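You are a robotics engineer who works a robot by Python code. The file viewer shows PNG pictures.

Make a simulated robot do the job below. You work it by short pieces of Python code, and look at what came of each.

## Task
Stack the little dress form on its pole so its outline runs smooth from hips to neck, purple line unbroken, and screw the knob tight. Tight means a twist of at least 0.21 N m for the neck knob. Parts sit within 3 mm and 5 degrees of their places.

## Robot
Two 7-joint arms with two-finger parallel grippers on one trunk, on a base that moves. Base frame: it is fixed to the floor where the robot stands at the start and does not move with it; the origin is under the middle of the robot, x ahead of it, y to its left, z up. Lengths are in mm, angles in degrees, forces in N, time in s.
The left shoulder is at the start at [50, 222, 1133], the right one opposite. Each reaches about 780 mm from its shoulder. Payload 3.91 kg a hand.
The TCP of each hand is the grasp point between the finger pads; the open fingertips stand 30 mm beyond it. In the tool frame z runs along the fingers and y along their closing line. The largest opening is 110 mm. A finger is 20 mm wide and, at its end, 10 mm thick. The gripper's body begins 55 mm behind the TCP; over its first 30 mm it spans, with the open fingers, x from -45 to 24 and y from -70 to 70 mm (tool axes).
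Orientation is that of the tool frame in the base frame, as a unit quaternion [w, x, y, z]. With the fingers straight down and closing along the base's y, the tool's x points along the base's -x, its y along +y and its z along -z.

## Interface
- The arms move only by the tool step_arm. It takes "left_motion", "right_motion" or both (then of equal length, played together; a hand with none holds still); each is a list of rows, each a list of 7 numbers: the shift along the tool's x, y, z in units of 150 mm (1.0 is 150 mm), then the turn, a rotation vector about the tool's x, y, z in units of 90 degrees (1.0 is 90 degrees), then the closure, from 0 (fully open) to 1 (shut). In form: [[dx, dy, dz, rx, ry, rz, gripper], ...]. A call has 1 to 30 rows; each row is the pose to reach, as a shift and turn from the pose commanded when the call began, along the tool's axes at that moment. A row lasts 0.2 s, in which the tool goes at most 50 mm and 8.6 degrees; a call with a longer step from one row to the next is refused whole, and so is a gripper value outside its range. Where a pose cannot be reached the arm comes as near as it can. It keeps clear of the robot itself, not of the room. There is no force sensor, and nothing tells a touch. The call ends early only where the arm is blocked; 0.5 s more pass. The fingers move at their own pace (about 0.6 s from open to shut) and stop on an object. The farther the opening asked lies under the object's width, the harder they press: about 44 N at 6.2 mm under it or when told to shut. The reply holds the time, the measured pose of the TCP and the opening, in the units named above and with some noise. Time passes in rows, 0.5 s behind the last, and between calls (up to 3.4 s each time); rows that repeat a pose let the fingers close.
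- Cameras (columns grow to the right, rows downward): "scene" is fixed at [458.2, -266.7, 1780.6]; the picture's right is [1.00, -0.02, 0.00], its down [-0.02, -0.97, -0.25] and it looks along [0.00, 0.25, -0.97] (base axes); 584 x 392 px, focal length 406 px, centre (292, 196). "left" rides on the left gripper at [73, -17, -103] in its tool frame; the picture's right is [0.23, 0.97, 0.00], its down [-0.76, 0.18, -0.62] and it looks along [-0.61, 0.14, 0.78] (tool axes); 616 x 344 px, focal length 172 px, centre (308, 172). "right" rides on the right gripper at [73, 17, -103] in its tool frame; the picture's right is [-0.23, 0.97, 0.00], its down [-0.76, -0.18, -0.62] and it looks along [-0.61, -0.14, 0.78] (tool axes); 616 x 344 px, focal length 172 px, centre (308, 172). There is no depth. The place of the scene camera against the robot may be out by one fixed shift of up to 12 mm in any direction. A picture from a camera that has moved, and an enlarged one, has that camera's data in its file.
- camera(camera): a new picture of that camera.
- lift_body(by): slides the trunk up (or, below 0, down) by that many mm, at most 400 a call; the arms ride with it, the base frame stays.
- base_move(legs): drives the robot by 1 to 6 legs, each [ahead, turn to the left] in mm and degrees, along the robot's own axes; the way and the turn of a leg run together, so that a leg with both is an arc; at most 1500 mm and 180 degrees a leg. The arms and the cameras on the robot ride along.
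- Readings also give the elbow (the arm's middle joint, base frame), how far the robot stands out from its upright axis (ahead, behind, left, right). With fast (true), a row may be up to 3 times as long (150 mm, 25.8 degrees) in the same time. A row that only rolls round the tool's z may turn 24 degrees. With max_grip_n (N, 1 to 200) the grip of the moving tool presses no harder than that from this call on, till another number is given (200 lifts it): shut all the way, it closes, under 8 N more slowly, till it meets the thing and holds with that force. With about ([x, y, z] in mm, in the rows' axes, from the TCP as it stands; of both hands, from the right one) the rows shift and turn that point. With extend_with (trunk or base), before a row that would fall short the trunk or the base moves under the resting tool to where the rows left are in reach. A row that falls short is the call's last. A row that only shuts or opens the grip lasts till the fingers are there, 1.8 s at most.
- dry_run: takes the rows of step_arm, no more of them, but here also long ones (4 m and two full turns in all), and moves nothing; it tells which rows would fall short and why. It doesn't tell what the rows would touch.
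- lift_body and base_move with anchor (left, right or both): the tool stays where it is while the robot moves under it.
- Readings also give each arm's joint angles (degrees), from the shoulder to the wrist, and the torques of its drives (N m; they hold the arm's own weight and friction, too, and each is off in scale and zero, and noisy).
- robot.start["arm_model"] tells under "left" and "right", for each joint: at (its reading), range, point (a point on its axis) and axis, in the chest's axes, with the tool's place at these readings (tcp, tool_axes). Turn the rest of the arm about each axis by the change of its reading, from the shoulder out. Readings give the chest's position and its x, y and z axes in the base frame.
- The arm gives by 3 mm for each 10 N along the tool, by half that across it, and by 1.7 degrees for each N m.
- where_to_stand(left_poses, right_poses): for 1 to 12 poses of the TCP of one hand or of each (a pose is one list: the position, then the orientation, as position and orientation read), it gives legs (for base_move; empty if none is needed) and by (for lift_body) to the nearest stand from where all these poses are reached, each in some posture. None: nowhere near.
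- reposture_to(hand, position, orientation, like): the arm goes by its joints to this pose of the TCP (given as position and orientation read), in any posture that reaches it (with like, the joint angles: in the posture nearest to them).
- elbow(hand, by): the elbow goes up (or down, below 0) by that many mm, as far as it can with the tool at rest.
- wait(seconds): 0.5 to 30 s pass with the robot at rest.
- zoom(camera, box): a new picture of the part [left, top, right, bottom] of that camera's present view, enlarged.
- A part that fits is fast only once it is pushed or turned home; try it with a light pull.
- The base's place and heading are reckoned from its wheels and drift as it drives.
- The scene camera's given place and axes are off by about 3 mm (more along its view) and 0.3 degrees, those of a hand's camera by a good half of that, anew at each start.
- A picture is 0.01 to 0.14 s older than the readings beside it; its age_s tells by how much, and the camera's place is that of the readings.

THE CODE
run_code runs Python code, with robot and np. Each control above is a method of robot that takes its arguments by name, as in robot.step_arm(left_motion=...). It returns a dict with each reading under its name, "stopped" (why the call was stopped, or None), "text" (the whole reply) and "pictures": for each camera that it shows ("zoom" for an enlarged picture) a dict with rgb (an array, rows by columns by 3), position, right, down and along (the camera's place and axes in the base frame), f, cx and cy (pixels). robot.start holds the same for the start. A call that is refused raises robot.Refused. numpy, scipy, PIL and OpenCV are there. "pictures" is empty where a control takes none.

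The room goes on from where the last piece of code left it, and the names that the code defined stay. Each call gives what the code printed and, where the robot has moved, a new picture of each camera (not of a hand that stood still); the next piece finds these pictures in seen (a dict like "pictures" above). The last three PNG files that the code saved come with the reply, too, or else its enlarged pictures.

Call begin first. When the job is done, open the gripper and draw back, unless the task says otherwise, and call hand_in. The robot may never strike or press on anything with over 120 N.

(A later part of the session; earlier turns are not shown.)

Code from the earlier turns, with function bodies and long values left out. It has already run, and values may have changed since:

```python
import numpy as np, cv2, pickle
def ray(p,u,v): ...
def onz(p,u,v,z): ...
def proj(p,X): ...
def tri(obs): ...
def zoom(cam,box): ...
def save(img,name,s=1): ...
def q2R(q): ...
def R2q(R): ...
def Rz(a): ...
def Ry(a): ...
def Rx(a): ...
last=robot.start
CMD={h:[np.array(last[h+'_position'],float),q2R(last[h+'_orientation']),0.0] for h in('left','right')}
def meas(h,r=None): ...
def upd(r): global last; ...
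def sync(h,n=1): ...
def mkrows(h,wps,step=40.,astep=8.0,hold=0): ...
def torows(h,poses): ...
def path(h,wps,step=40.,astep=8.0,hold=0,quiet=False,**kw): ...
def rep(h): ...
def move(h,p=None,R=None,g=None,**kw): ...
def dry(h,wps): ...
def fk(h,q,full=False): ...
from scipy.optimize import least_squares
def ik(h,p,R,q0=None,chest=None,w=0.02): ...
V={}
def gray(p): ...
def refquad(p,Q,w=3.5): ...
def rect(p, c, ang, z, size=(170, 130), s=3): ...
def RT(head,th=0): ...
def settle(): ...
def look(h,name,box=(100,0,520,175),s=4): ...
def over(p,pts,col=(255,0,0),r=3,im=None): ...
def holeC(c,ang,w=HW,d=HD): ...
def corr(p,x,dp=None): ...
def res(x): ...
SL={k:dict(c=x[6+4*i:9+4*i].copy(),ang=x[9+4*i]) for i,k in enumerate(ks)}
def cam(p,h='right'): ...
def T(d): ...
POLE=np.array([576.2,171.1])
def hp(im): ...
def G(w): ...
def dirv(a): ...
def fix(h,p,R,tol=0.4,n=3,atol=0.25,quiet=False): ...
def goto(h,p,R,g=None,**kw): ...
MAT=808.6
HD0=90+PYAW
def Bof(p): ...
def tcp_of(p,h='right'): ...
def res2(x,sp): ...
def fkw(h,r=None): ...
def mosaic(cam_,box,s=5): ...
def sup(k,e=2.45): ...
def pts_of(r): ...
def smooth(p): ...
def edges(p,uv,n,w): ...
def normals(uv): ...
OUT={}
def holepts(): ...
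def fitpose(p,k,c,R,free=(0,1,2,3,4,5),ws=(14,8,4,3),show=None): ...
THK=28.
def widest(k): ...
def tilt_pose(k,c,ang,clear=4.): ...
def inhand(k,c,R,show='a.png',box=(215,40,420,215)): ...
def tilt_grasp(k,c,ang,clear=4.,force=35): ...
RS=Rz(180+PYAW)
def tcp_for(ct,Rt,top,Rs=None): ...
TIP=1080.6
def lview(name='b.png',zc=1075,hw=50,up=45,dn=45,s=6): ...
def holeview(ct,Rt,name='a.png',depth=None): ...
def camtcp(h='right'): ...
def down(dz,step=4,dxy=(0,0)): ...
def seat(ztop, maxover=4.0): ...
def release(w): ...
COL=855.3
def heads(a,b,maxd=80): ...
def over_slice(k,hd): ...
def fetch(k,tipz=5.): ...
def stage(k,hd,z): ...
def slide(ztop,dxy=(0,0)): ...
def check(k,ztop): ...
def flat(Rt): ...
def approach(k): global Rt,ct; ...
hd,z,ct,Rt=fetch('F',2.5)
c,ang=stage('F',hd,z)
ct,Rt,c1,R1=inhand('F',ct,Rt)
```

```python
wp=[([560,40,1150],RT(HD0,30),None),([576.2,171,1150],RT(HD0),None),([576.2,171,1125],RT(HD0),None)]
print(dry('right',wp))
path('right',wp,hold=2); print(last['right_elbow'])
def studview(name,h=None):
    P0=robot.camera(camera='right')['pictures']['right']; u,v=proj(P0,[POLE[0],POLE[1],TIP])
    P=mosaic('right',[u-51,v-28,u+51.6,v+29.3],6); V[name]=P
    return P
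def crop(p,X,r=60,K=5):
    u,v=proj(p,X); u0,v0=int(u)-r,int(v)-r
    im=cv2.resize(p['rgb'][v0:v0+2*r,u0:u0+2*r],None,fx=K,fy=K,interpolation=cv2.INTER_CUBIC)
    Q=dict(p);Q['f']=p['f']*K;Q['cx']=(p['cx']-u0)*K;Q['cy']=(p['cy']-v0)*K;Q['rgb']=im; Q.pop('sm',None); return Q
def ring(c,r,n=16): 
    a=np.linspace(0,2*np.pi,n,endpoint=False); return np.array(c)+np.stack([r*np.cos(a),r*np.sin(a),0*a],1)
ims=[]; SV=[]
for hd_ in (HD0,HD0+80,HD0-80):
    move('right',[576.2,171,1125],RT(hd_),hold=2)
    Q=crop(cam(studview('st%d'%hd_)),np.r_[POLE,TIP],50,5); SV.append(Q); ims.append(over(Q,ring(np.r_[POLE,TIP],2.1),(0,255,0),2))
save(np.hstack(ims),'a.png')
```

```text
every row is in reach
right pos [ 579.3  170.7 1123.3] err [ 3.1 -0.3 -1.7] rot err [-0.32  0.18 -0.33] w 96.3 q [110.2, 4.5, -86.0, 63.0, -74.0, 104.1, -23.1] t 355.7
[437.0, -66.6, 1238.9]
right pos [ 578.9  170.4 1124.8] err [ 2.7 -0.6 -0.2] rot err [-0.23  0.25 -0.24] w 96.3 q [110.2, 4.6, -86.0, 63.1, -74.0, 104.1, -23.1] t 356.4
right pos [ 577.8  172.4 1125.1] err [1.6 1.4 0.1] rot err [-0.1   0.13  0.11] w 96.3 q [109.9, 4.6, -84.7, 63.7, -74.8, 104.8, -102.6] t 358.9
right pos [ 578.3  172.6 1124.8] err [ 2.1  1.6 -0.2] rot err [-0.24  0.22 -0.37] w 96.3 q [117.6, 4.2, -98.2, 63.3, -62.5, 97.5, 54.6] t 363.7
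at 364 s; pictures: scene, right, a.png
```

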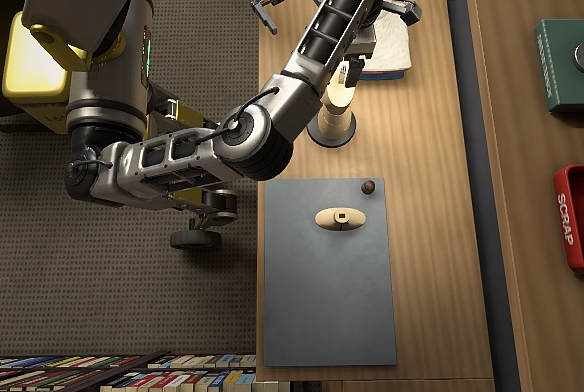

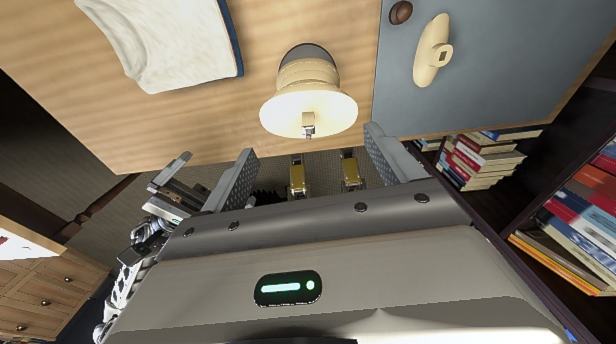

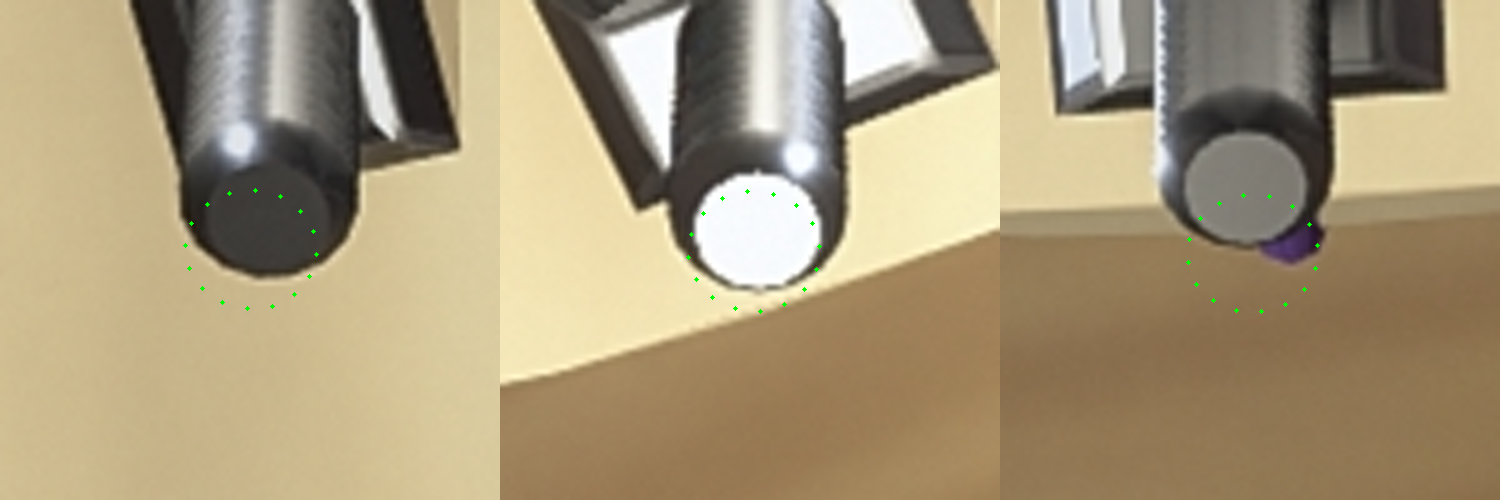

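```python
obs=[(SV[0],268,219),(SV[1],258,230),(SV[2],245,187)]
X,res_=tri(obs); print(X,res_)
for (Q,u,v),n in zip(obs,['st85','st165','st5']):
    o,d=ray(Q,u,v); tp,tR=tcp_of(V[n]); Y=onz(Q,u,v,X[2]); print(n,Y,'rel to tcp',Y-tp,'tcp',tp)
move('right',[576.2,171,1150],RT(HD0),quiet=True)
s=SL['N']; hdN=s['ang']-90+360; print(hdN)
path('right',[([570,0,1150],RT(HD0+30),None),([s['c'][0],s['c'][1],1000],RT(hdN),G(55)),([s['c'][0],s['c'][1],905],RT(hdN),None)],hold=2)
P=mosaic('right',[215,40,420,215],5); V['N1']=P
c,R=fitpose(cam(P),'N',s['c'],Rz(s['ang']),free=(0,1,2,5),show='a.png')
```

```text
[ 576.84  170.95 1077.86] [array([  5.2, -10.1]), array([1.6, 1.1]), array([8.9, 9.2])]
st85 [ 576.56  170.66 1077.86] rel to tcp [ -3.35   0.64 -47.15] tcp [ 579.91  170.02 1125.01]
st165 [ 576.78  170.92 1077.86] rel to tcp [ -1.3   -0.06 -47.8 ] tcp [ 578.08  170.98 1125.66]
st5 [ 577.21  171.19 1077.86] rel to tcp [ -0.61  -1.04 -47.65] tcp [ 577.82  172.23 1125.52]
179.6069925262359
right pos [588.3 -81.2 905.2] err [0.89 0.24 0.2 ] rot err [-0.   -0.23 -0.29] w 55.0 q [92.4, 47.5, -100.9, 91.8, -88.7, 80.8, -134.5] t 370.4
N top centre [586.4  -80.83 851.69] ang -90.45 axis lean x,y deg [0. 0.] inl 109/114 med 0.07
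at 370 s; pictures: scene, right, a.png
```

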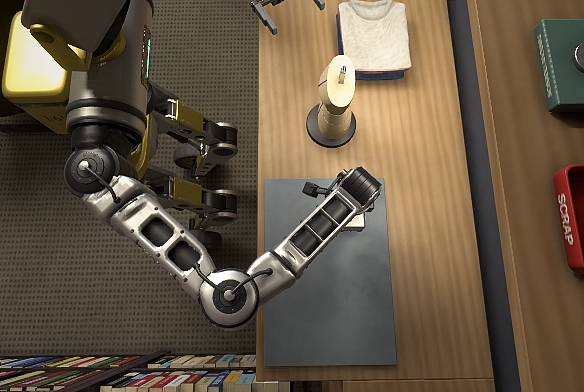

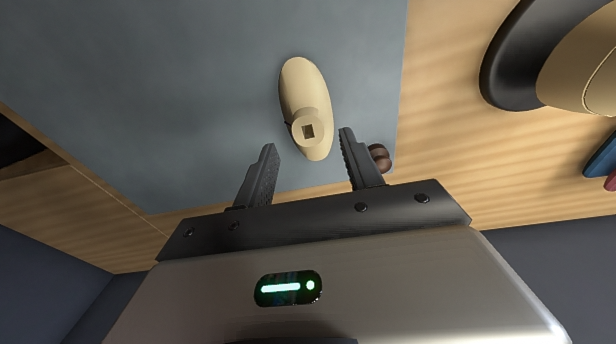

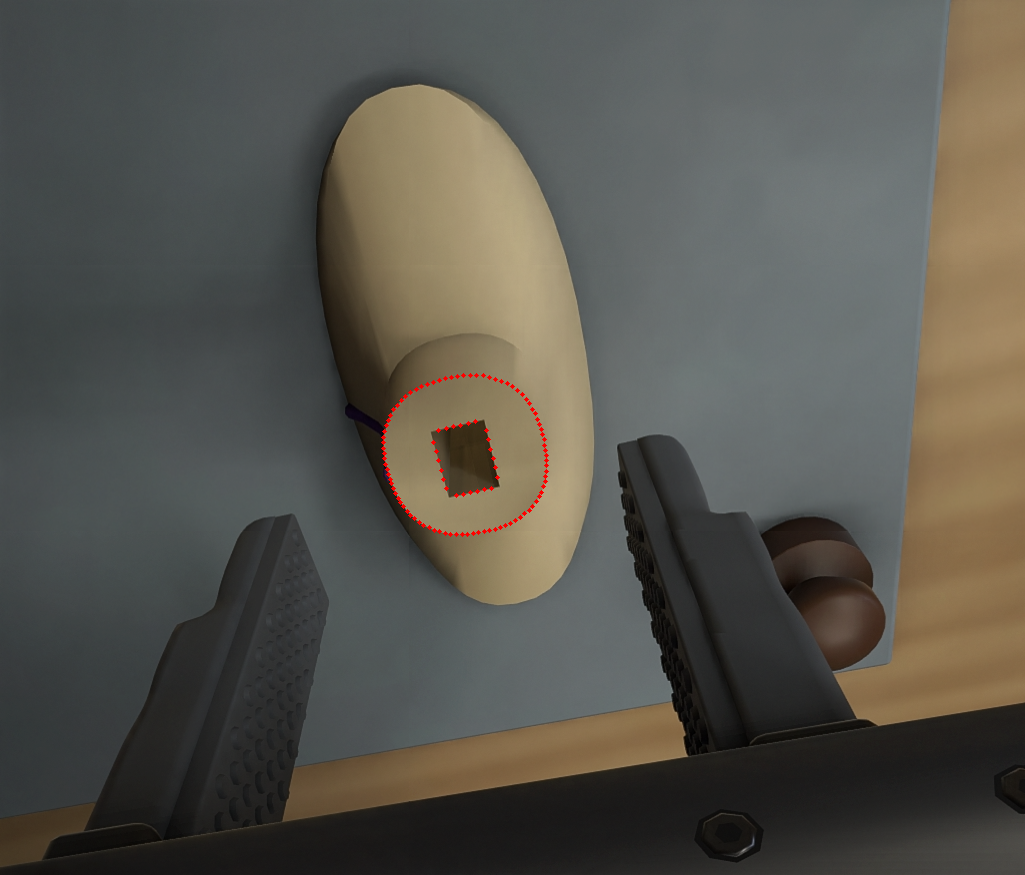

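```python
TIP=1078.0; POLE=np.array([576.6,171.0]); NH=42.
gp=np.array([586.9-0.6,-81.1,867.]); R=RT(179.6)
move('right',gp+[0,0,10],R,step=10,quiet=True); move('right',gp,step=4,hold=1)
ct,Rt=R.T@(np.array([586.9,-81.1,850.6])-gp),R.T@Rz(-90.4)
ct,Rt,c1,R1=inhand('N',ct,Rt)
move('right',g=1.0,hold=6,max_grip_n=35)
ct,Rt,c1,R1=inhand('N',ct,Rt); P1=V['last']
move('right',gp+[0,0,30],step=8,hold=2)
ct,Rt,c1,R1=inhand('N',ct,Rt); P2=V['last']
save(np.hstack([P1['rgb'][:,200:720],P2['rgb'][:,200:720]]),'b.png')
```

```text
right pos [586.8 -79.3 866.4] err [ 0.5  1.8 -0.6] rot err [-0.   -0.23 -0.4 ] w 55.0 q [89.2, 46.4, -103.7, 90.5, -90.8, 75.7, -134.2] t 372.3
N top centre [587.8  -81.18 851.  ] ang -90.38 axis lean x,y deg [-0.27 -0.02] inl 109/114 med 0.08
  in hand [-0.13 -0.32 17.3 ] moved [-0.47 -0.32 -0.9 ] turned [ 0.07 -0.13  0.35]
right pos [586.8 -79.5 866.4] err [ 0.5  1.6 -0.6] rot err [-0.   -0.23 -0.4 ] w 32.8 q [89.2, 46.4, -103.6, 90.5, -90.8, 75.7, -134.2] t 374.7
N top centre [587.71 -81.21 851.1 ] ang -90.57 axis lean x,y deg [-0.3   0.05] inl 111/114 med 0.10
  in hand [-0.04 -0.19 17.11] moved [-0.09  0.13  0.19] turned [-0.03 -0.02 -0.19]
right pos [586.9 -80.2 897. ] err [0.6 0.9 0. ] rot err [-0.   -0.23 -0.4 ] w 32.8 q [92.2, 47.3, -102.0, 92.0, -88.9, 79.5, -134.1] t 376.0
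N top centre [588.8  -80.81 880.97] ang -90.42 axis lean x,y deg [-0.23 -0.02] inl 111/114 med 0.10
  in hand [-0.05 -0.2  17.13] moved [ 0.01 -0.01 -0.02] turned [ 0.06 -0.01  0.  ]
at 376 s; pictures: scene, right, a.png, b.png
```

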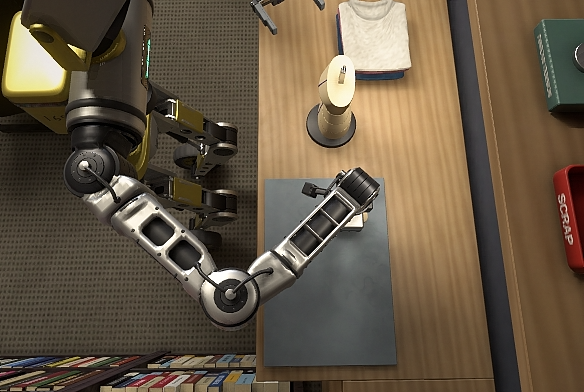

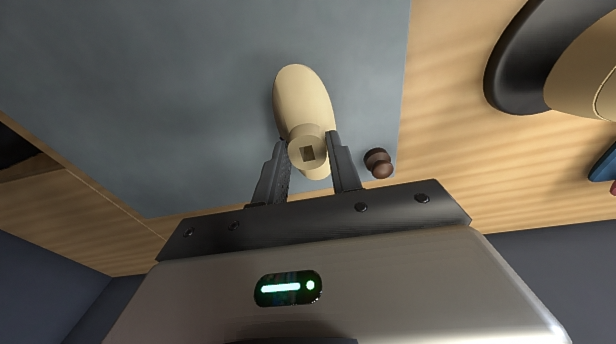

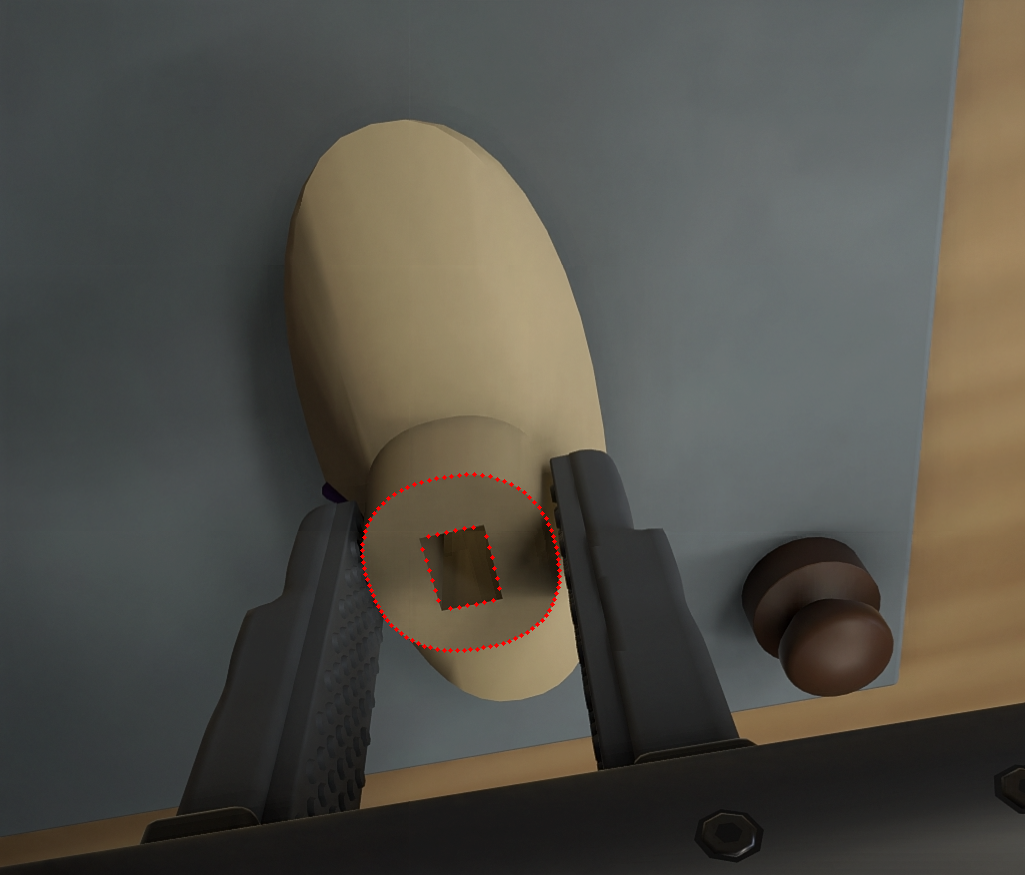

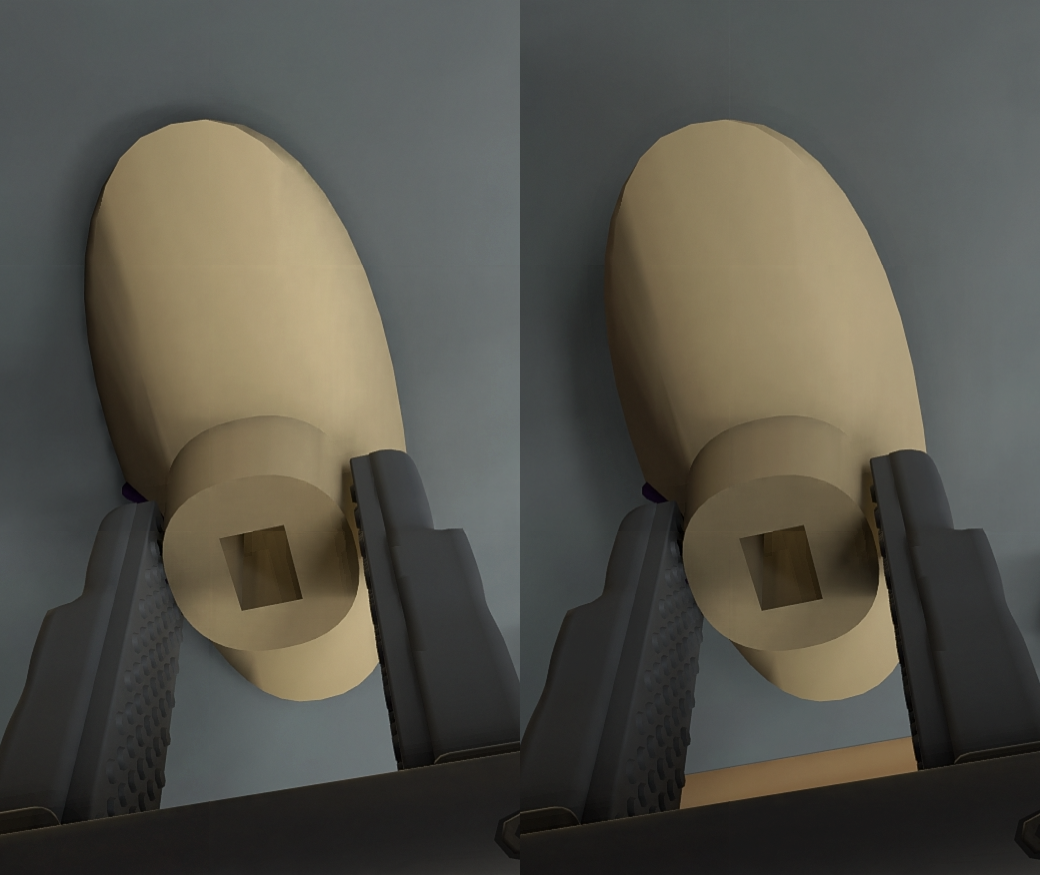

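```python
Rn=RT(HD0); Rw=Rn@Rt; Rt=Rn.T@Rz(np.degrees(np.arctan2(Rw[1,0],Rw[0,0])))
p,R=tcp_for(ct,Rt,[POLE[0]-1.5,POLE[1]-0.3,TIP+NH+8])
path('right',[([580,-70,1000],None,None),([570,-10,p[2]+15],RT(HD0+15),None),(p+[0,0,15],R,None)],step=35,quiet=True)
move('right',p,R,step=5,hold=2)
ct,Rt_,c1,R1=inhand('N',ct,Rt)
cF,RF=fitpose(cam(V['last']),'F',[POLE[0],POLE[1],1023.5],RS,free=(0,1,5),ws=(8,4,3),show='a.png')
print('N - F',c1-cF)
lview()
```

```text
right pos [ 575.8  172.1 1145.4] err [0.5  1.37 0.27] rot err [ 0.08 -0.08  0.08] w 32.8 q [118.2, 3.7, -95.6, 60.9, -63.3, 100.3, -26.2] t 381.7
N top centre [ 576.26  173.46 1128.65] ang 175.43 axis lean x,y deg [ 0.14 -0.15] inl 112/114 med 0.10
  in hand [ 0.03 -0.16 16.99] moved [0.05 0.07 0.14] turned [-0.02 -0.    0.01]
F top centre [ 576.96  173.5  1023.5 ] ang 176.61 axis lean x,y deg [0. 0.] inl 17/114 med 1.00
N - F [ -0.7   -0.04 105.15]
at 382 s; pictures: scene, right, a.png, b.png
```

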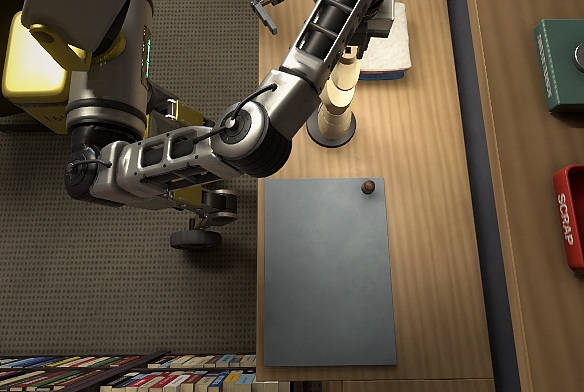

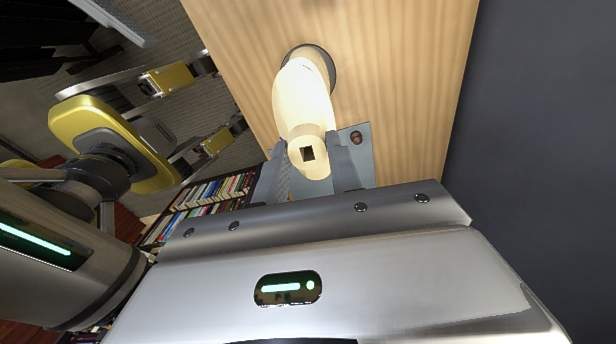

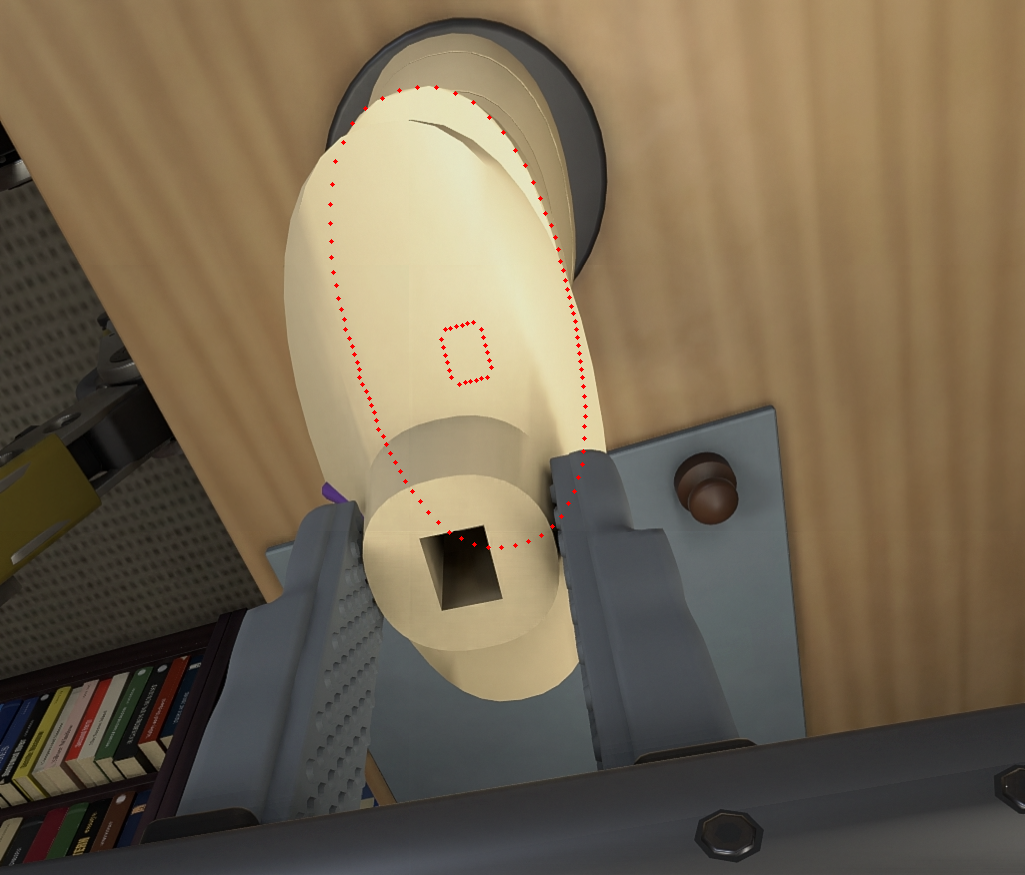

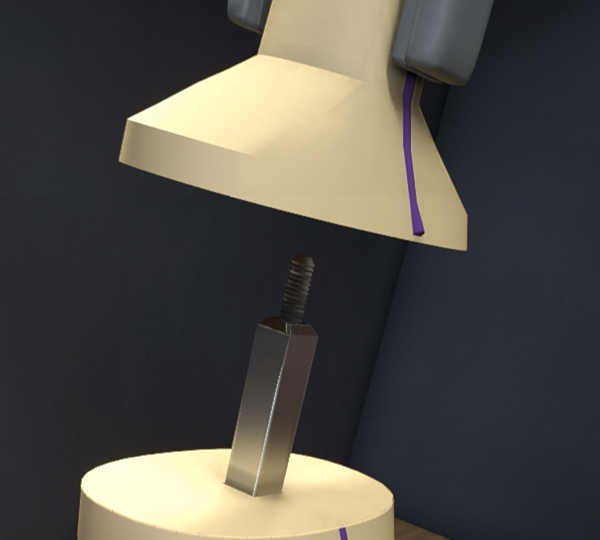

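```python
L=V['lv']
def az(p,u,v):
    o,d=ray(p,u,v); return np.degrees(np.arctan2(d[1],d[0]))
o=L['position']; dist=np.linalg.norm(POLE-o[:2])
Xo=np.r_[POLE,0]+pts_of(OUT['F'])@RS.T; a=np.degrees(np.arctan2(Xo[:,1]-o[1],Xo[:,0]-o[0])); a0=np.degrees(np.arctan2(POLE[1]-o[1],POLE[0]-o[0]))
s0=az(L,303,257); print('stud az',s0,a0)
print('model extremes rel',a.max()-a0,a.min()-a0)
print('N rel',az(L,119,161)-s0,az(L,467,250)-s0,'F rel',az(L,80,484)-s0,az(L,395,505)-s0,'mm/deg',np.radians(dist))
for i in range(4): down(2)
```

```text
stud az -63.6100144875693 -63.603217882499216
model extremes rel 8.695207309412623 -7.125149271134568
N rel 8.76890089218169 -7.146314723895571 F rel 8.74839194794641 -7.380582876145311 mm/deg 5.315466069638351
top cam [ 577.17  171.38 1126.08] read [ 576.69  170.21 1124.81] cmd [ 575.15  170.77 1126.14] lean [ 0.17 -0.24] tq [13.43, 1.34, 4.81, -1.8, -0.02, 0.08, 0.04]
top cam [ 576.6   170.43 1125.05] read [ 576.71  171.09 1123.61] cmd [ 575.15  170.77 1124.14] lean [ 0.11 -0.16] tq [13.11, 2.6, 4.53, -1.55, 0.0, -0.02, 0.09]
top cam [ 576.83  170.78 1121.49] read [ 576.23  170.07 1122.61] cmd [ 575.15  170.77 1122.14] lean [ 0.07 -0.11] tq [13.36, 2.81, 4.75, -1.59, -0.06, 0.01, 0.09]
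top cam [ 577.47  170.04 1121.81] read [ 577.12  171.52 1120.41] cmd [ 575.15  170.77 1120.14] lean [ 0.08 -0.27] tq [13.26, 1.67, 4.68, -1.85, -0.06, 0.07, 0.05]
at 384 s; pictures: scene, right
```

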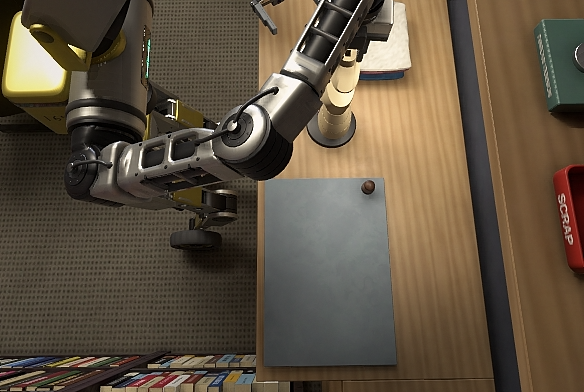

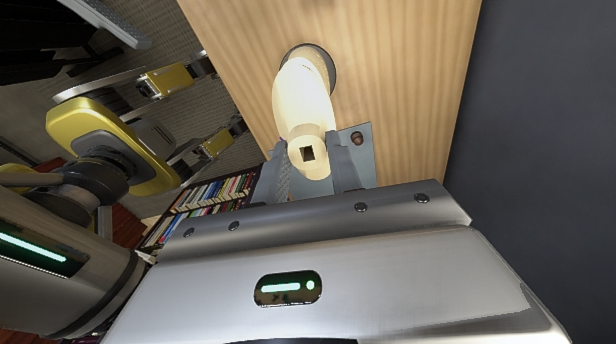

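```python
for dz in (6,5,3,3,4,8,10,8):
    lag=down(dz,step=3)
    if lag>2.5 or last['right_joint torques'][0]<11: raise RuntimeError('resistance')
seat(COL+6*THK+NH,3.)
lview(zc=1050,hw=60,dn=60)
```

```text
top cam [ 576.51  171.23 1116.46] read [ 577.    170.49 1114.41] cmd [ 575.15  170.77 1114.14] lean [ 0.16 -0.17] tq [13.4, 1.46, 4.73, -1.75, -0.06, 0.0, 0.05]
top cam [ 576.59  172.   1110.02] read [ 576.38  172.88 1108.61] cmd [ 575.15  170.77 1109.14] lean [ 0.21 -0.14] tq [13.42, 2.37, 4.78, -1.39, -0.04, -0.03, 0.11]
top cam [ 576.69  173.08 1107.02] read [ 576.7   172.   1106.41] cmd [ 575.15  170.77 1106.14] lean [ 0.15 -0.2 ] tq [13.31, 2.53, 4.89, -1.51, -0.06, -0.05, 0.16]
top cam [ 575.94  171.81 1103.57] read [ 576.84  172.   1102.21] cmd [ 575.15  170.77 1103.14] lean [ 0.03 -0.2 ] tq [13.45, 1.19, 4.69, -1.13, 0.21, 0.08, 0.04]
top cam [ 575.87  171.75 1099.11] read [ 577.85  172.16 1098.31] cmd [ 575.15  170.77 1099.14] lean [-0.03 -0.07] tq [13.01, 2.2, 4.9, -1.35, 0.3, 0.02, 0.09]
top cam [ 577.14  172.68 1092.57] read [ 576.92  171.98 1090.61] cmd [ 575.15  170.77 1091.14] lean [ 0.08 -0.14] tq [13.43, 1.99, 4.94, -1.66, 0.02, 0.01, 0.1]
top cam [ 575.97  172.36 1081.02] read [ 575.8   171.93 1079.81] cmd [ 575.15  170.77 1081.14] lean [ 0.16 -0.29] tq [13.19, 2.02, 4.85, -1.5, 0.05, 0.04, 0.08]
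top cam [ 576.25  171.63 1074.09] read [ 575.56  171.99 1074.01] cmd [ 575.15  170.77 1073.14] lean [-0.05 -0.16] tq [13.23, 1.63, 4.75, -1.32, 0.38, 0.25, 0.06]
top cam [ 575.74  171.05 1070.42] read [ 576.09  171.77 1069.2 ] cmd [ 575.15  170.77 1069.3 ] lean [-0.14 -0.1 ] tq [12.62, 1.28, 5.01, -0.64, 0.58, 0.28, 0.06]
top cam [ 575.32  171.5  1069.18] read [ 576.43  170.78 1068.31] cmd [ 575.15  170.77 1067.8 ] lean [ 0.04 -0.11] tq [13.27, 1.18, 5.03, -1.74, 0.22, 0.07, 0.09]
top cam [ 575.38  171.09 1067.79] read [ 577.45  171.49 1067.01] cmd [ 575.15  170.77 1066.3 ] lean [ 0.   -0.17] tq [13.46, 2.19, 5.35, -1.58, 0.08, 0.05, 0.05]
top cam [ 576.85  171.57 1065.13] read [ 576.71  172.   1063.51] cmd [ 575.15  170.77 1064.8 ] lean [ 0.13 -0.18] tq [13.61, 1.65, 4.8, -1.84, 0.03, 0.15, 0.09]
top cam [ 576.86  171.46 1064.98] read [ 576.73  171.88 1063.41] cmd [ 575.15  170.77 1063.3 ] lean [ 0.06 -0.12] tq [13.0, 1.03, 4.35, -1.18, 0.03, 0.04, 0.08]
no touch seen
at 394 s; pictures: scene, right, b.png
```

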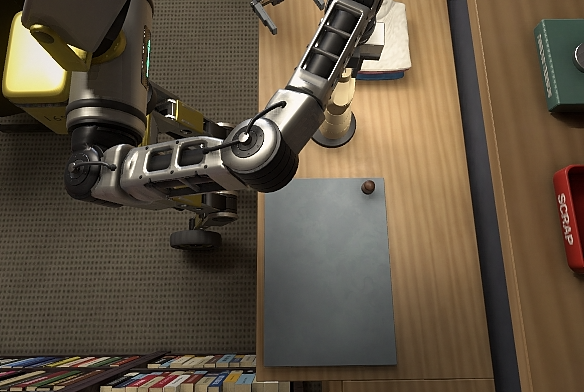

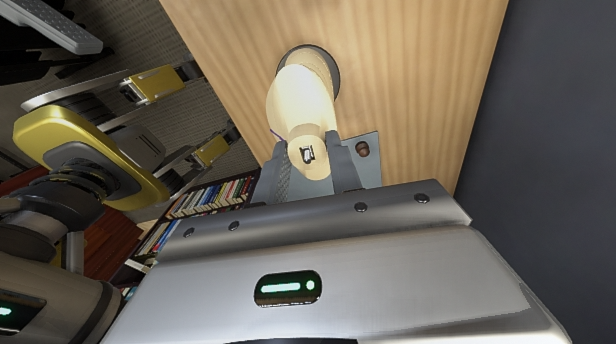

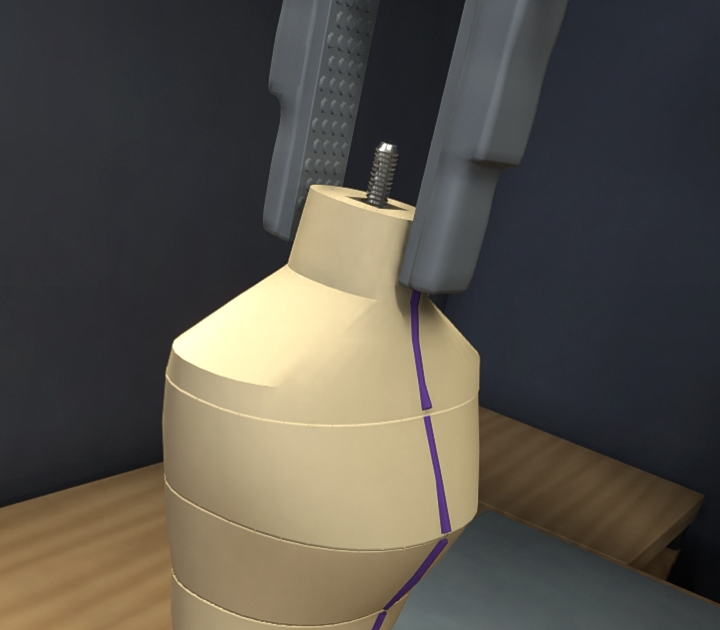

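```python
move('right',g=G(55),hold=3,quiet=True)
move('right',CMD['right'][0]+[0,0,45],step=10,hold=2)
P=mosaic('right',[257,100,359.6,190],6); V['onN']=P
cN,RN=fitpose(cam(P),'N',[POLE[0],POLE[1],1065],RS,free=(0,1,2,5),show='c.png')
L=lview('b.png',zc=1070,hw=30,up=20,dn=20); V['Lstud']=L; save(L,'b.png',3)
K0,res_=tri([(cam(V['c3']),1131,222),(cam(V['c5']),341,340)]); print('ball centre',K0,res_)
move('right',[576,171,1150],quiet=True)
path('right',[([620,0,1130],RT(HD0),None),([K0[0],K0[1],930],RT(HD0),G(60))],hold=1)
KV=[]
for hd_ in (HD0,HD0+90,HD0-80):
    move('right',[K0[0],K0[1],890],RT(hd_),hold=2,step=15)
    P=mosaic('right',[257,100,359.6,175],6); KV.append(P)
save(np.hstack([P['rgb'][:,100:500] for P in KV]),'a.png',1.5)
```

```text
right pos [ 574.7  171.6 1124.1] err [-0.6   0.87 -1.19] rot err [ 0.08  0.08 -0.4 ] w 54.5 q [117.2, 5.0, -97.3, 64.7, -63.4, 97.3, -24.3] t 396.3
N top centre [ 576.24  170.73 1064.44] ang 175.04 axis lean x,y deg [0. 0.] inl 111/114 med 0.10
ball centre [660.31  -3.65 835.49] [array([0. , 0.2]), array([-0.1,  0.1])]
right pos [659.7  -1.5 929.7] err [-0.61  2.15 -0.3 ] rot err [-0.16  0.01 -0.08] w 59.6 q [97.3, 25.1, -106.9, 66.4, -78.4, 80.3, -45.1] t 400.4
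right pos [661.  -3. 889.] err [ 0.69  0.65 -1.  ] rot err [-0.16  0.01 -0.08] w 59.6 q [93.2, 24.6, -107.9, 65.6, -80.4, 76.4, -45.0] t 401.5
right pos [661.5  -3.5 890.9] err [1.19 0.15 0.9 ] rot err [-0.22  0.12 -0.34] w 59.6 q [92.0, 25.1, -105.0, 65.6, -82.5, 78.0, -134.8] t 404.5
right pos [662.   -3.5 891.1] err [1.69 0.15 1.1 ] rot err [ 0.1   0.35 -0.37] w 59.6 q [95.1, 23.8, -112.2, 64.9, -76.5, 74.1, 33.9] t 409.8
at 410 s; pictures: scene, right, c.png, b.png, a.png
```

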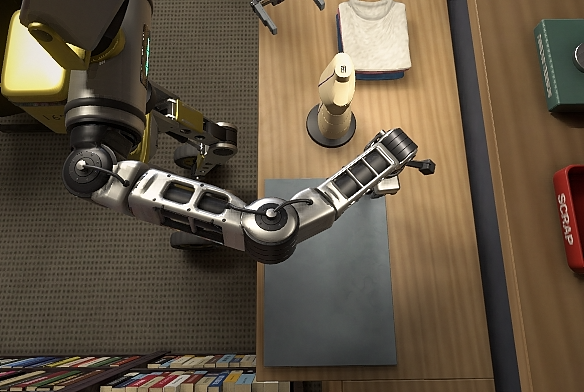

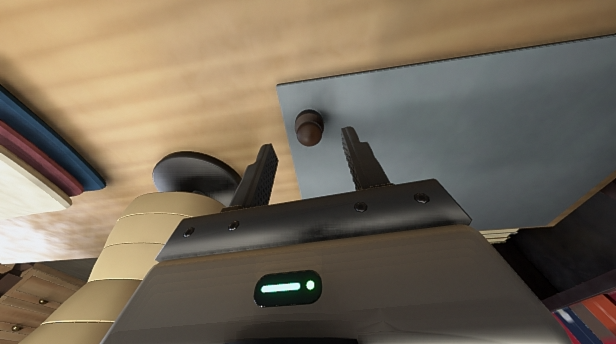

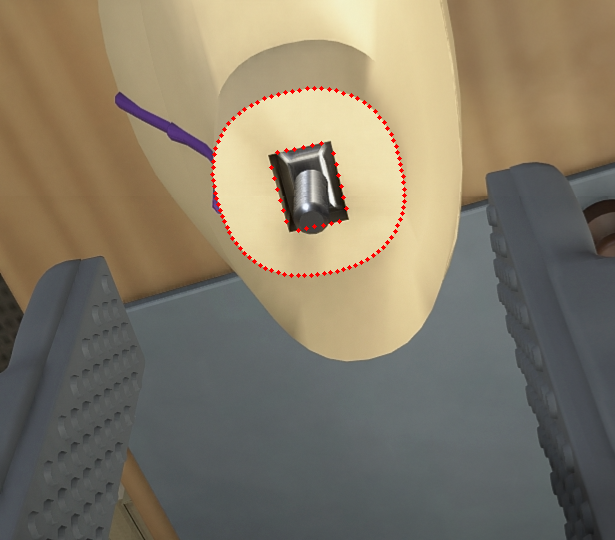

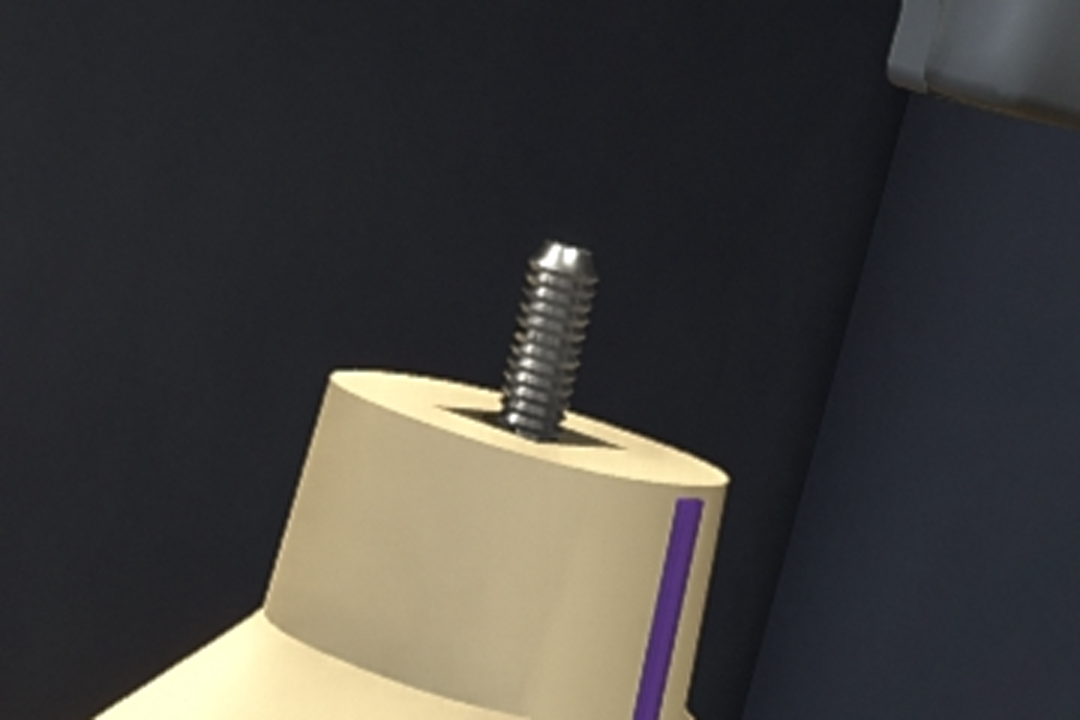

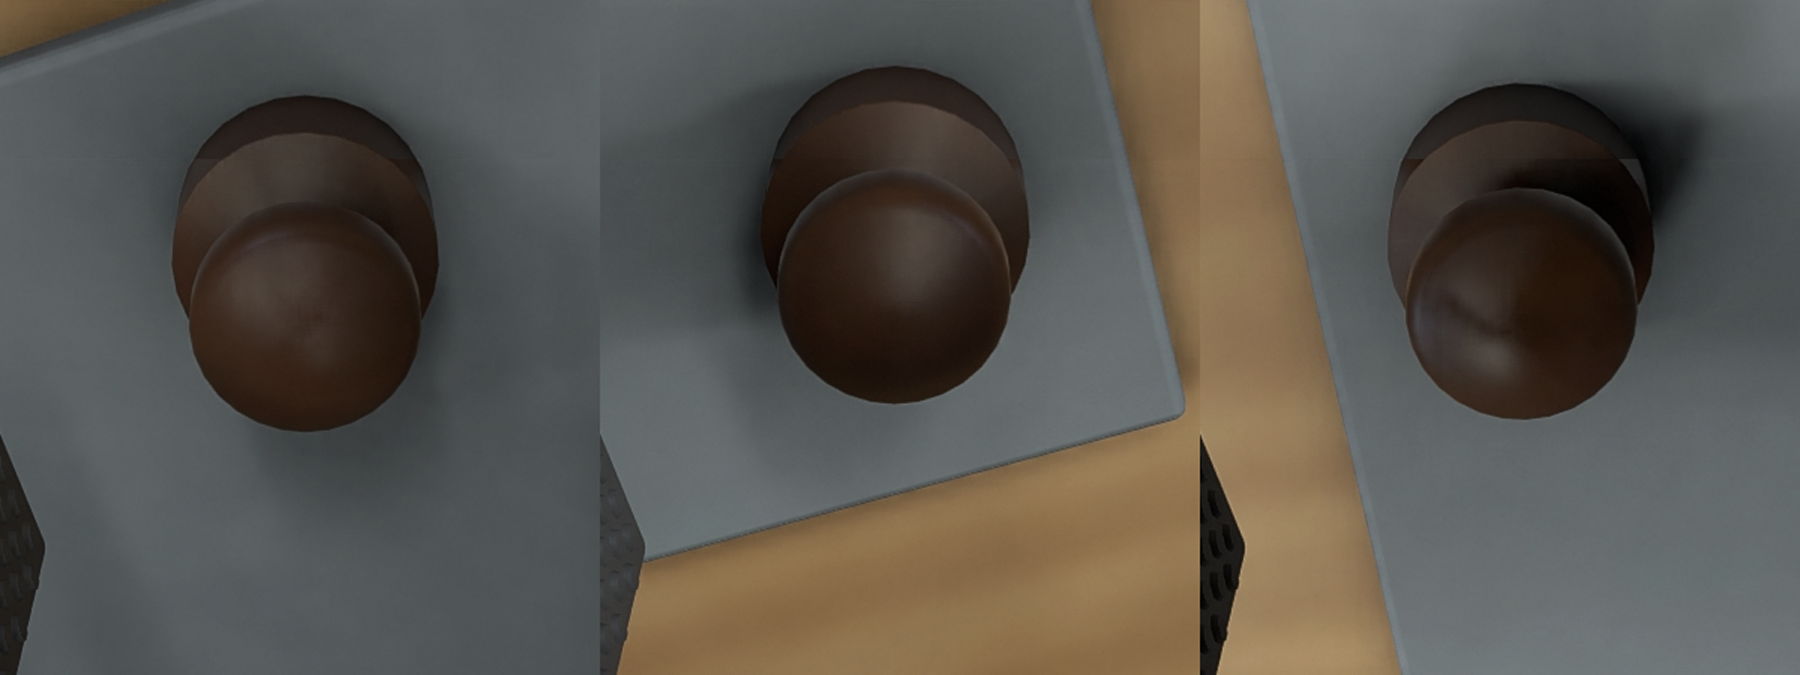

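```python
ob=[(cam(KV[0]),305/1.5+100,317/1.5),(cam(KV[1]),294.5/1.5+100,286/1.5),(cam(KV[2]),321.5/1.5+100,304/1.5)]
KB,res_=tri(ob); print(KB,res_)
for (p,u,v),top,rim,(l,r_,vv) in zip(ob,(96,66,83),(133,101,120),((172,438,255),(161,429,225),(187,455,240))):
    b=onz(p,u,v,KB[2]); d=np.linalg.norm(b-p['position'])
    B=onz(p,u,top/1.5,MAT); rad=np.linalg.norm((B-b)[:2])
    zs=np.arange(812,830,.1); rr=[np.linalg.norm((onz(p,u,rim/1.5,z)-b)[:2]) for z in zs]; zr=zs[np.argmin(np.abs(np.array(rr)-rad))]
    print('ball',b,'dia',231/1.5/p['f']*((b-p['position'])@p['along']),'foot radius',rad,'rim z',zr,'rim dia',np.linalg.norm(onz(p,l/1.5+100,vv/1.5,zr)-onz(p,r_/1.5+100,vv/1.5,zr)))
```

```text
[659.92  -4.94 833.78] [array([-5.5,  3. ]), array([-1.2,  2. ]), array([-3.1, -5. ])]
ball [660.98  -4.7  833.78] dia 26.282206457376454 foot radius 16.404803605838826 rim z 820.800000000002 rim dia 31.82998910878495
ball [659.63  -4.64 833.78] dia 26.04118620268928 foot radius 16.277921493091917 rim z 820.600000000002 rim dia 31.827600742710242
ball [658.93  -5.34 833.78] dia 26.251573639676835 foot radius 16.394785707517507 rim z 820.900000000002 rim dia 31.97906416879617
at 410 s; pictures: none, as the robot has not moved
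```

```python
def ball(p,c0,show=None,rad=13.1):
    c=np.array(c0,float); a=np.radians(np.arange(0,360,5.))
    def sil(c):
        d=c-p['position']; D=np.linalg.norm(d); d=d/D; e1=np.cross(d,p['right']); e1/=np.linalg.norm(e1); e2=np.cross(d,e1)
        return c-d*rad**2/D+rad*np.sqrt(1-(rad/D)**2)*(np.cos(a)[:,None]*e1+np.sin(a)[:,None]*e2)
    for w in (14,8,4,3):
        uv=proj(p,sil(c)); n=normals(uv); o,ok=edges(p,uv,n,w); E=uv+o[:,None]*n
        f=lambda y:((proj(p,sil(c+y))-E)*n).sum(1)[ok]
        s=least_squares(f,np.zeros(3),loss='cauchy',f_scale=max(w/6,.6)); e=f(s.x); c=c+s.x
    if show: save(over(p,sil(c),r=1),show,1.5)
    return c,(np.abs(e)<1).sum()
def knob_in_hand(guess=(0,0,7.8),show='a.png'):
    P=mosaic('right',[257,120,359.6,205],6); tp,tR=tcp_of(P)
    c,n=ball(cam(P),tp+tR@np.array(guess),show); k=tR.T@(c-tp); print('ball in hand',k,'world',c,'inl',n); return k
print([ball(cam(P),KB) for P in KV])
KP=np.array([659.2,-5.3,841.6])
move('right',[KP[0],KP[1],890],RT(150),G(46),quiet=True)
move('right',KP+[0,0,8],step=10,quiet=True); move('right',KP,step=4,hold=2)
kk=knob_in_hand()
```

```text
[(array([661.08,  -4.49, 834.41]), np.int64(46)), (array([659.68,  -4.68, 834.18]), np.int64(53)), (array([657.84,  -5.39, 832.05]), np.int64(54))]
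right pos [659.5  -7.  841.3] err [ 0.3 -1.7 -0.3] rot err [ 0.11 -0.03 -0.13] w 45.6 q [87.0, 24.3, -106.5, 63.5, -84.5, 72.8, -110.2] t 416.6
ball in hand [-0.3   1.    9.05] world [659.49  -3.95 833.21] inl 27
at 417 s; pictures: scene, right, a.png
```

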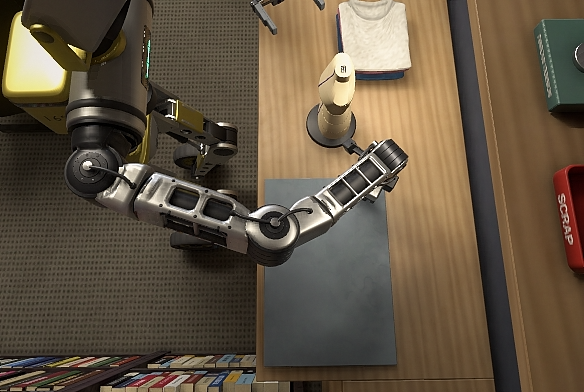

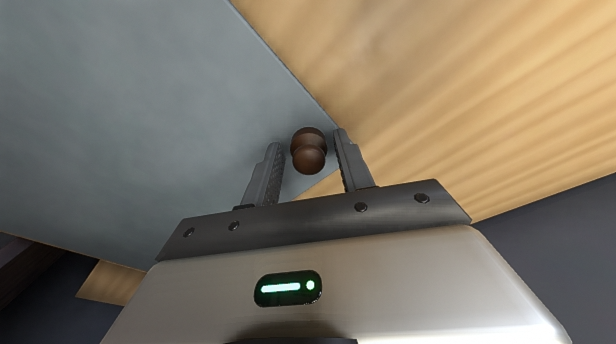

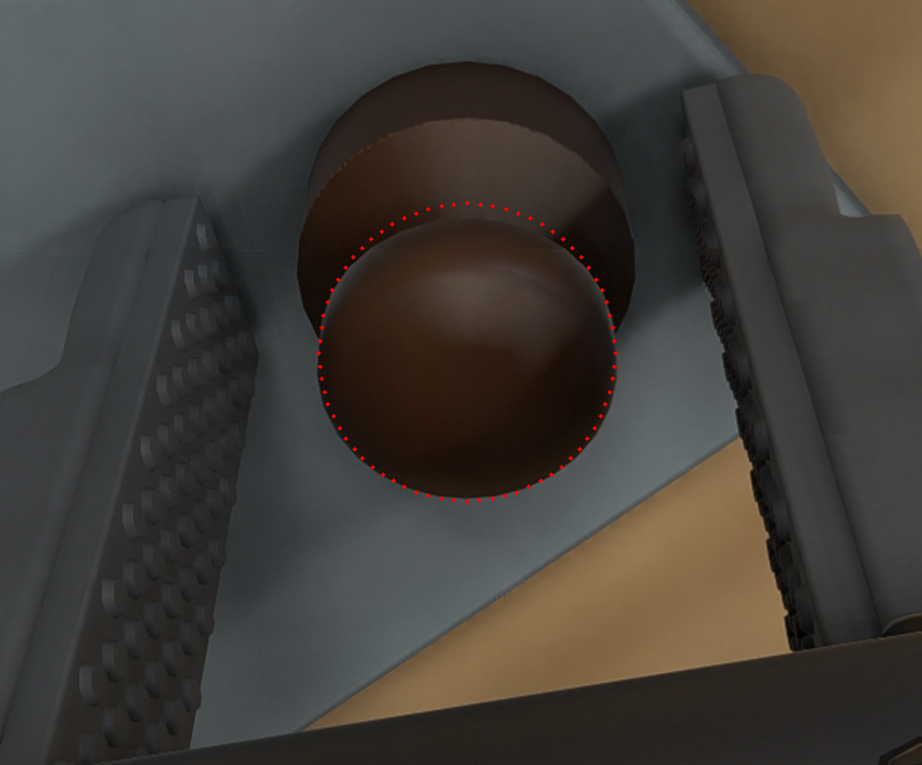

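```python
def foot(p,c0,Rk,show=None,rad=16.0,free=(0,1,2)):
    # c0: bottom centre; Rk: columns = knob axes (z up)
    c=np.array(c0,float); d=Rk.T@(p['position']-c); a0=np.arctan2(d[1],d[0]); free=list(free)
    a1=a0+np.radians(np.arange(-66,67,4.)); a2=a0+np.radians(np.arange(-104,105,4.)); a=np.r_[a1,a2]; z=np.r_[0*a1,0*a2+12]
    M=np.stack([rad*np.cos(a),rad*np.sin(a),z],1); Tn=np.stack([-np.sin(a),np.cos(a),0*a],1)
    for w in (14,8,4,3):
        uv=proj(p,c+M@Rk.T); t=proj(p,c+(M+.3*Tn)@Rk.T)-uv; t/=np.linalg.norm(t,axis=1)[:,None]; n=np.stack([t[:,1],-t[:,0]],1)
        o,ok=edges(p,uv,n,w); E=uv+o[:,None]*n
        def full(y): x=np.zeros(3); x[free]=y; return x
        f=lambda y:((proj(p,c+full(y)+M@Rk.T)-E)*n).sum(1)[ok]
        s=least_squares(f,np.zeros(len(free)),loss='cauchy',f_scale=max(w/6,.6)); e=f(s.x); c=c+full(s.x)
    if show: save(over(p,c+M@Rk.T,r=1),show,1.5)
    return c,int((np.abs(e)<1).sum()),len(a)
def knob_in_hand(guess=(0,0,33),show='a.png'):
    P=mosaic('right',[257,115,359.6,200],6); tp,tR=tcp_of(P); V['kih']=P
    c,n,N=foot(cam(P),tp+tR@np.array(guess),tR@np.diag([1,-1,-1.]),show); k=tR.T@(c-tp); print('foot in hand',k,'world',c,'inl',n,N); return k
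for P in KV: print(foot(cam(P),[660,-4.7,MAT],np.eye(3)),foot(cam(P),[660,-4.7,MAT],np.eye(3),free=(0,1)))
kk=knob_in_hand((-0.5,1,33))
```

```text
(array([661.14,  -4.2 , 809.  ]), 86, 87) (array([661.1 ,  -4.33, 808.6 ]), 85, 87)
(array([659.32,  -4.59, 808.91]), 85, 87) (array([659.41,  -4.62, 808.6 ]), 85, 87)
(array([659.28,  -5.36, 808.83]), 84, 87) (array([659.21,  -5.35, 808.6 ]), 84, 87)
foot in hand [ 0.3   1.11 33.53] world [659.04  -3.52 808.73] inl 83 87
at 417 s; pictures: a.png
```

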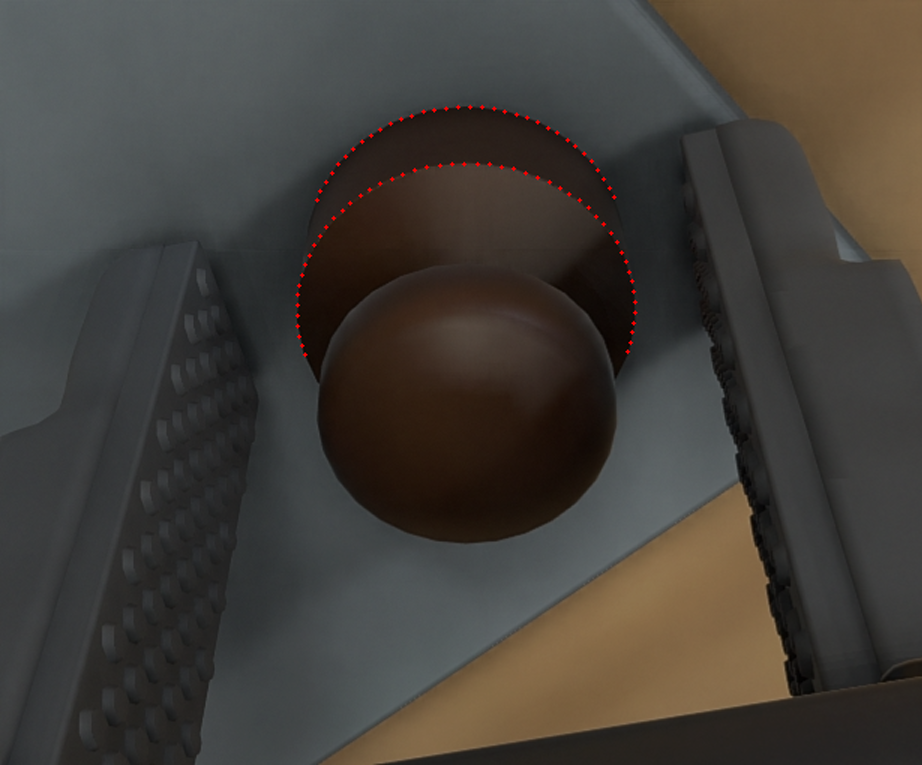

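```python
R=CMD['right'][1]
move('right',CMD['right'][0]+R@[0.2,0.8,0]+[0,0,-1.5],hold=2)
kk=knob_in_hand((0,0.3,32))
move('right',g=1.0,hold=6,max_grip_n=40)
kk=knob_in_hand(kk*[1,0,1])
move('right',CMD['right'][0]+[0,0,30],step=8,hold=2)
kk=knob_in_hand(kk)
```

```text
right pos [658.3  -5.6 841.5] err [-1.13 -1.09  1.4 ] rot err [ 0.11 -0.03 -0.13] w 45.6 q [86.9, 24.1, -106.5, 63.4, -84.5, 72.7, -110.1] t 417.3
foot in hand [-0.2  0.2 32.5] world [659.61  -5.11 808.64] inl 85 87
right pos [658.3  -5.5 841.5] err [-1.13 -0.99  1.4 ] rot err [ 0.11 -0.03 -0.13] w 30.4 q [86.9, 24.1, -106.5, 63.4, -84.5, 72.7, -110.1] t 419.1
foot in hand [-0.18  0.24 32.34] world [659.61  -4.97 808.8 ] inl 77 87
right pos [661.4  -4.  869.4] err [ 1.97  0.51 -0.7 ] rot err [-0.03 -0.11 -0.27] w 30.4 q [89.7, 24.9, -105.4, 64.8, -83.5, 75.8, -109.8] t 420.4
foot in hand [-0.18  0.24 32.33] world [663.24  -5.18 837.24] inl 75 87
at 420 s; pictures: scene, right, a.png
```

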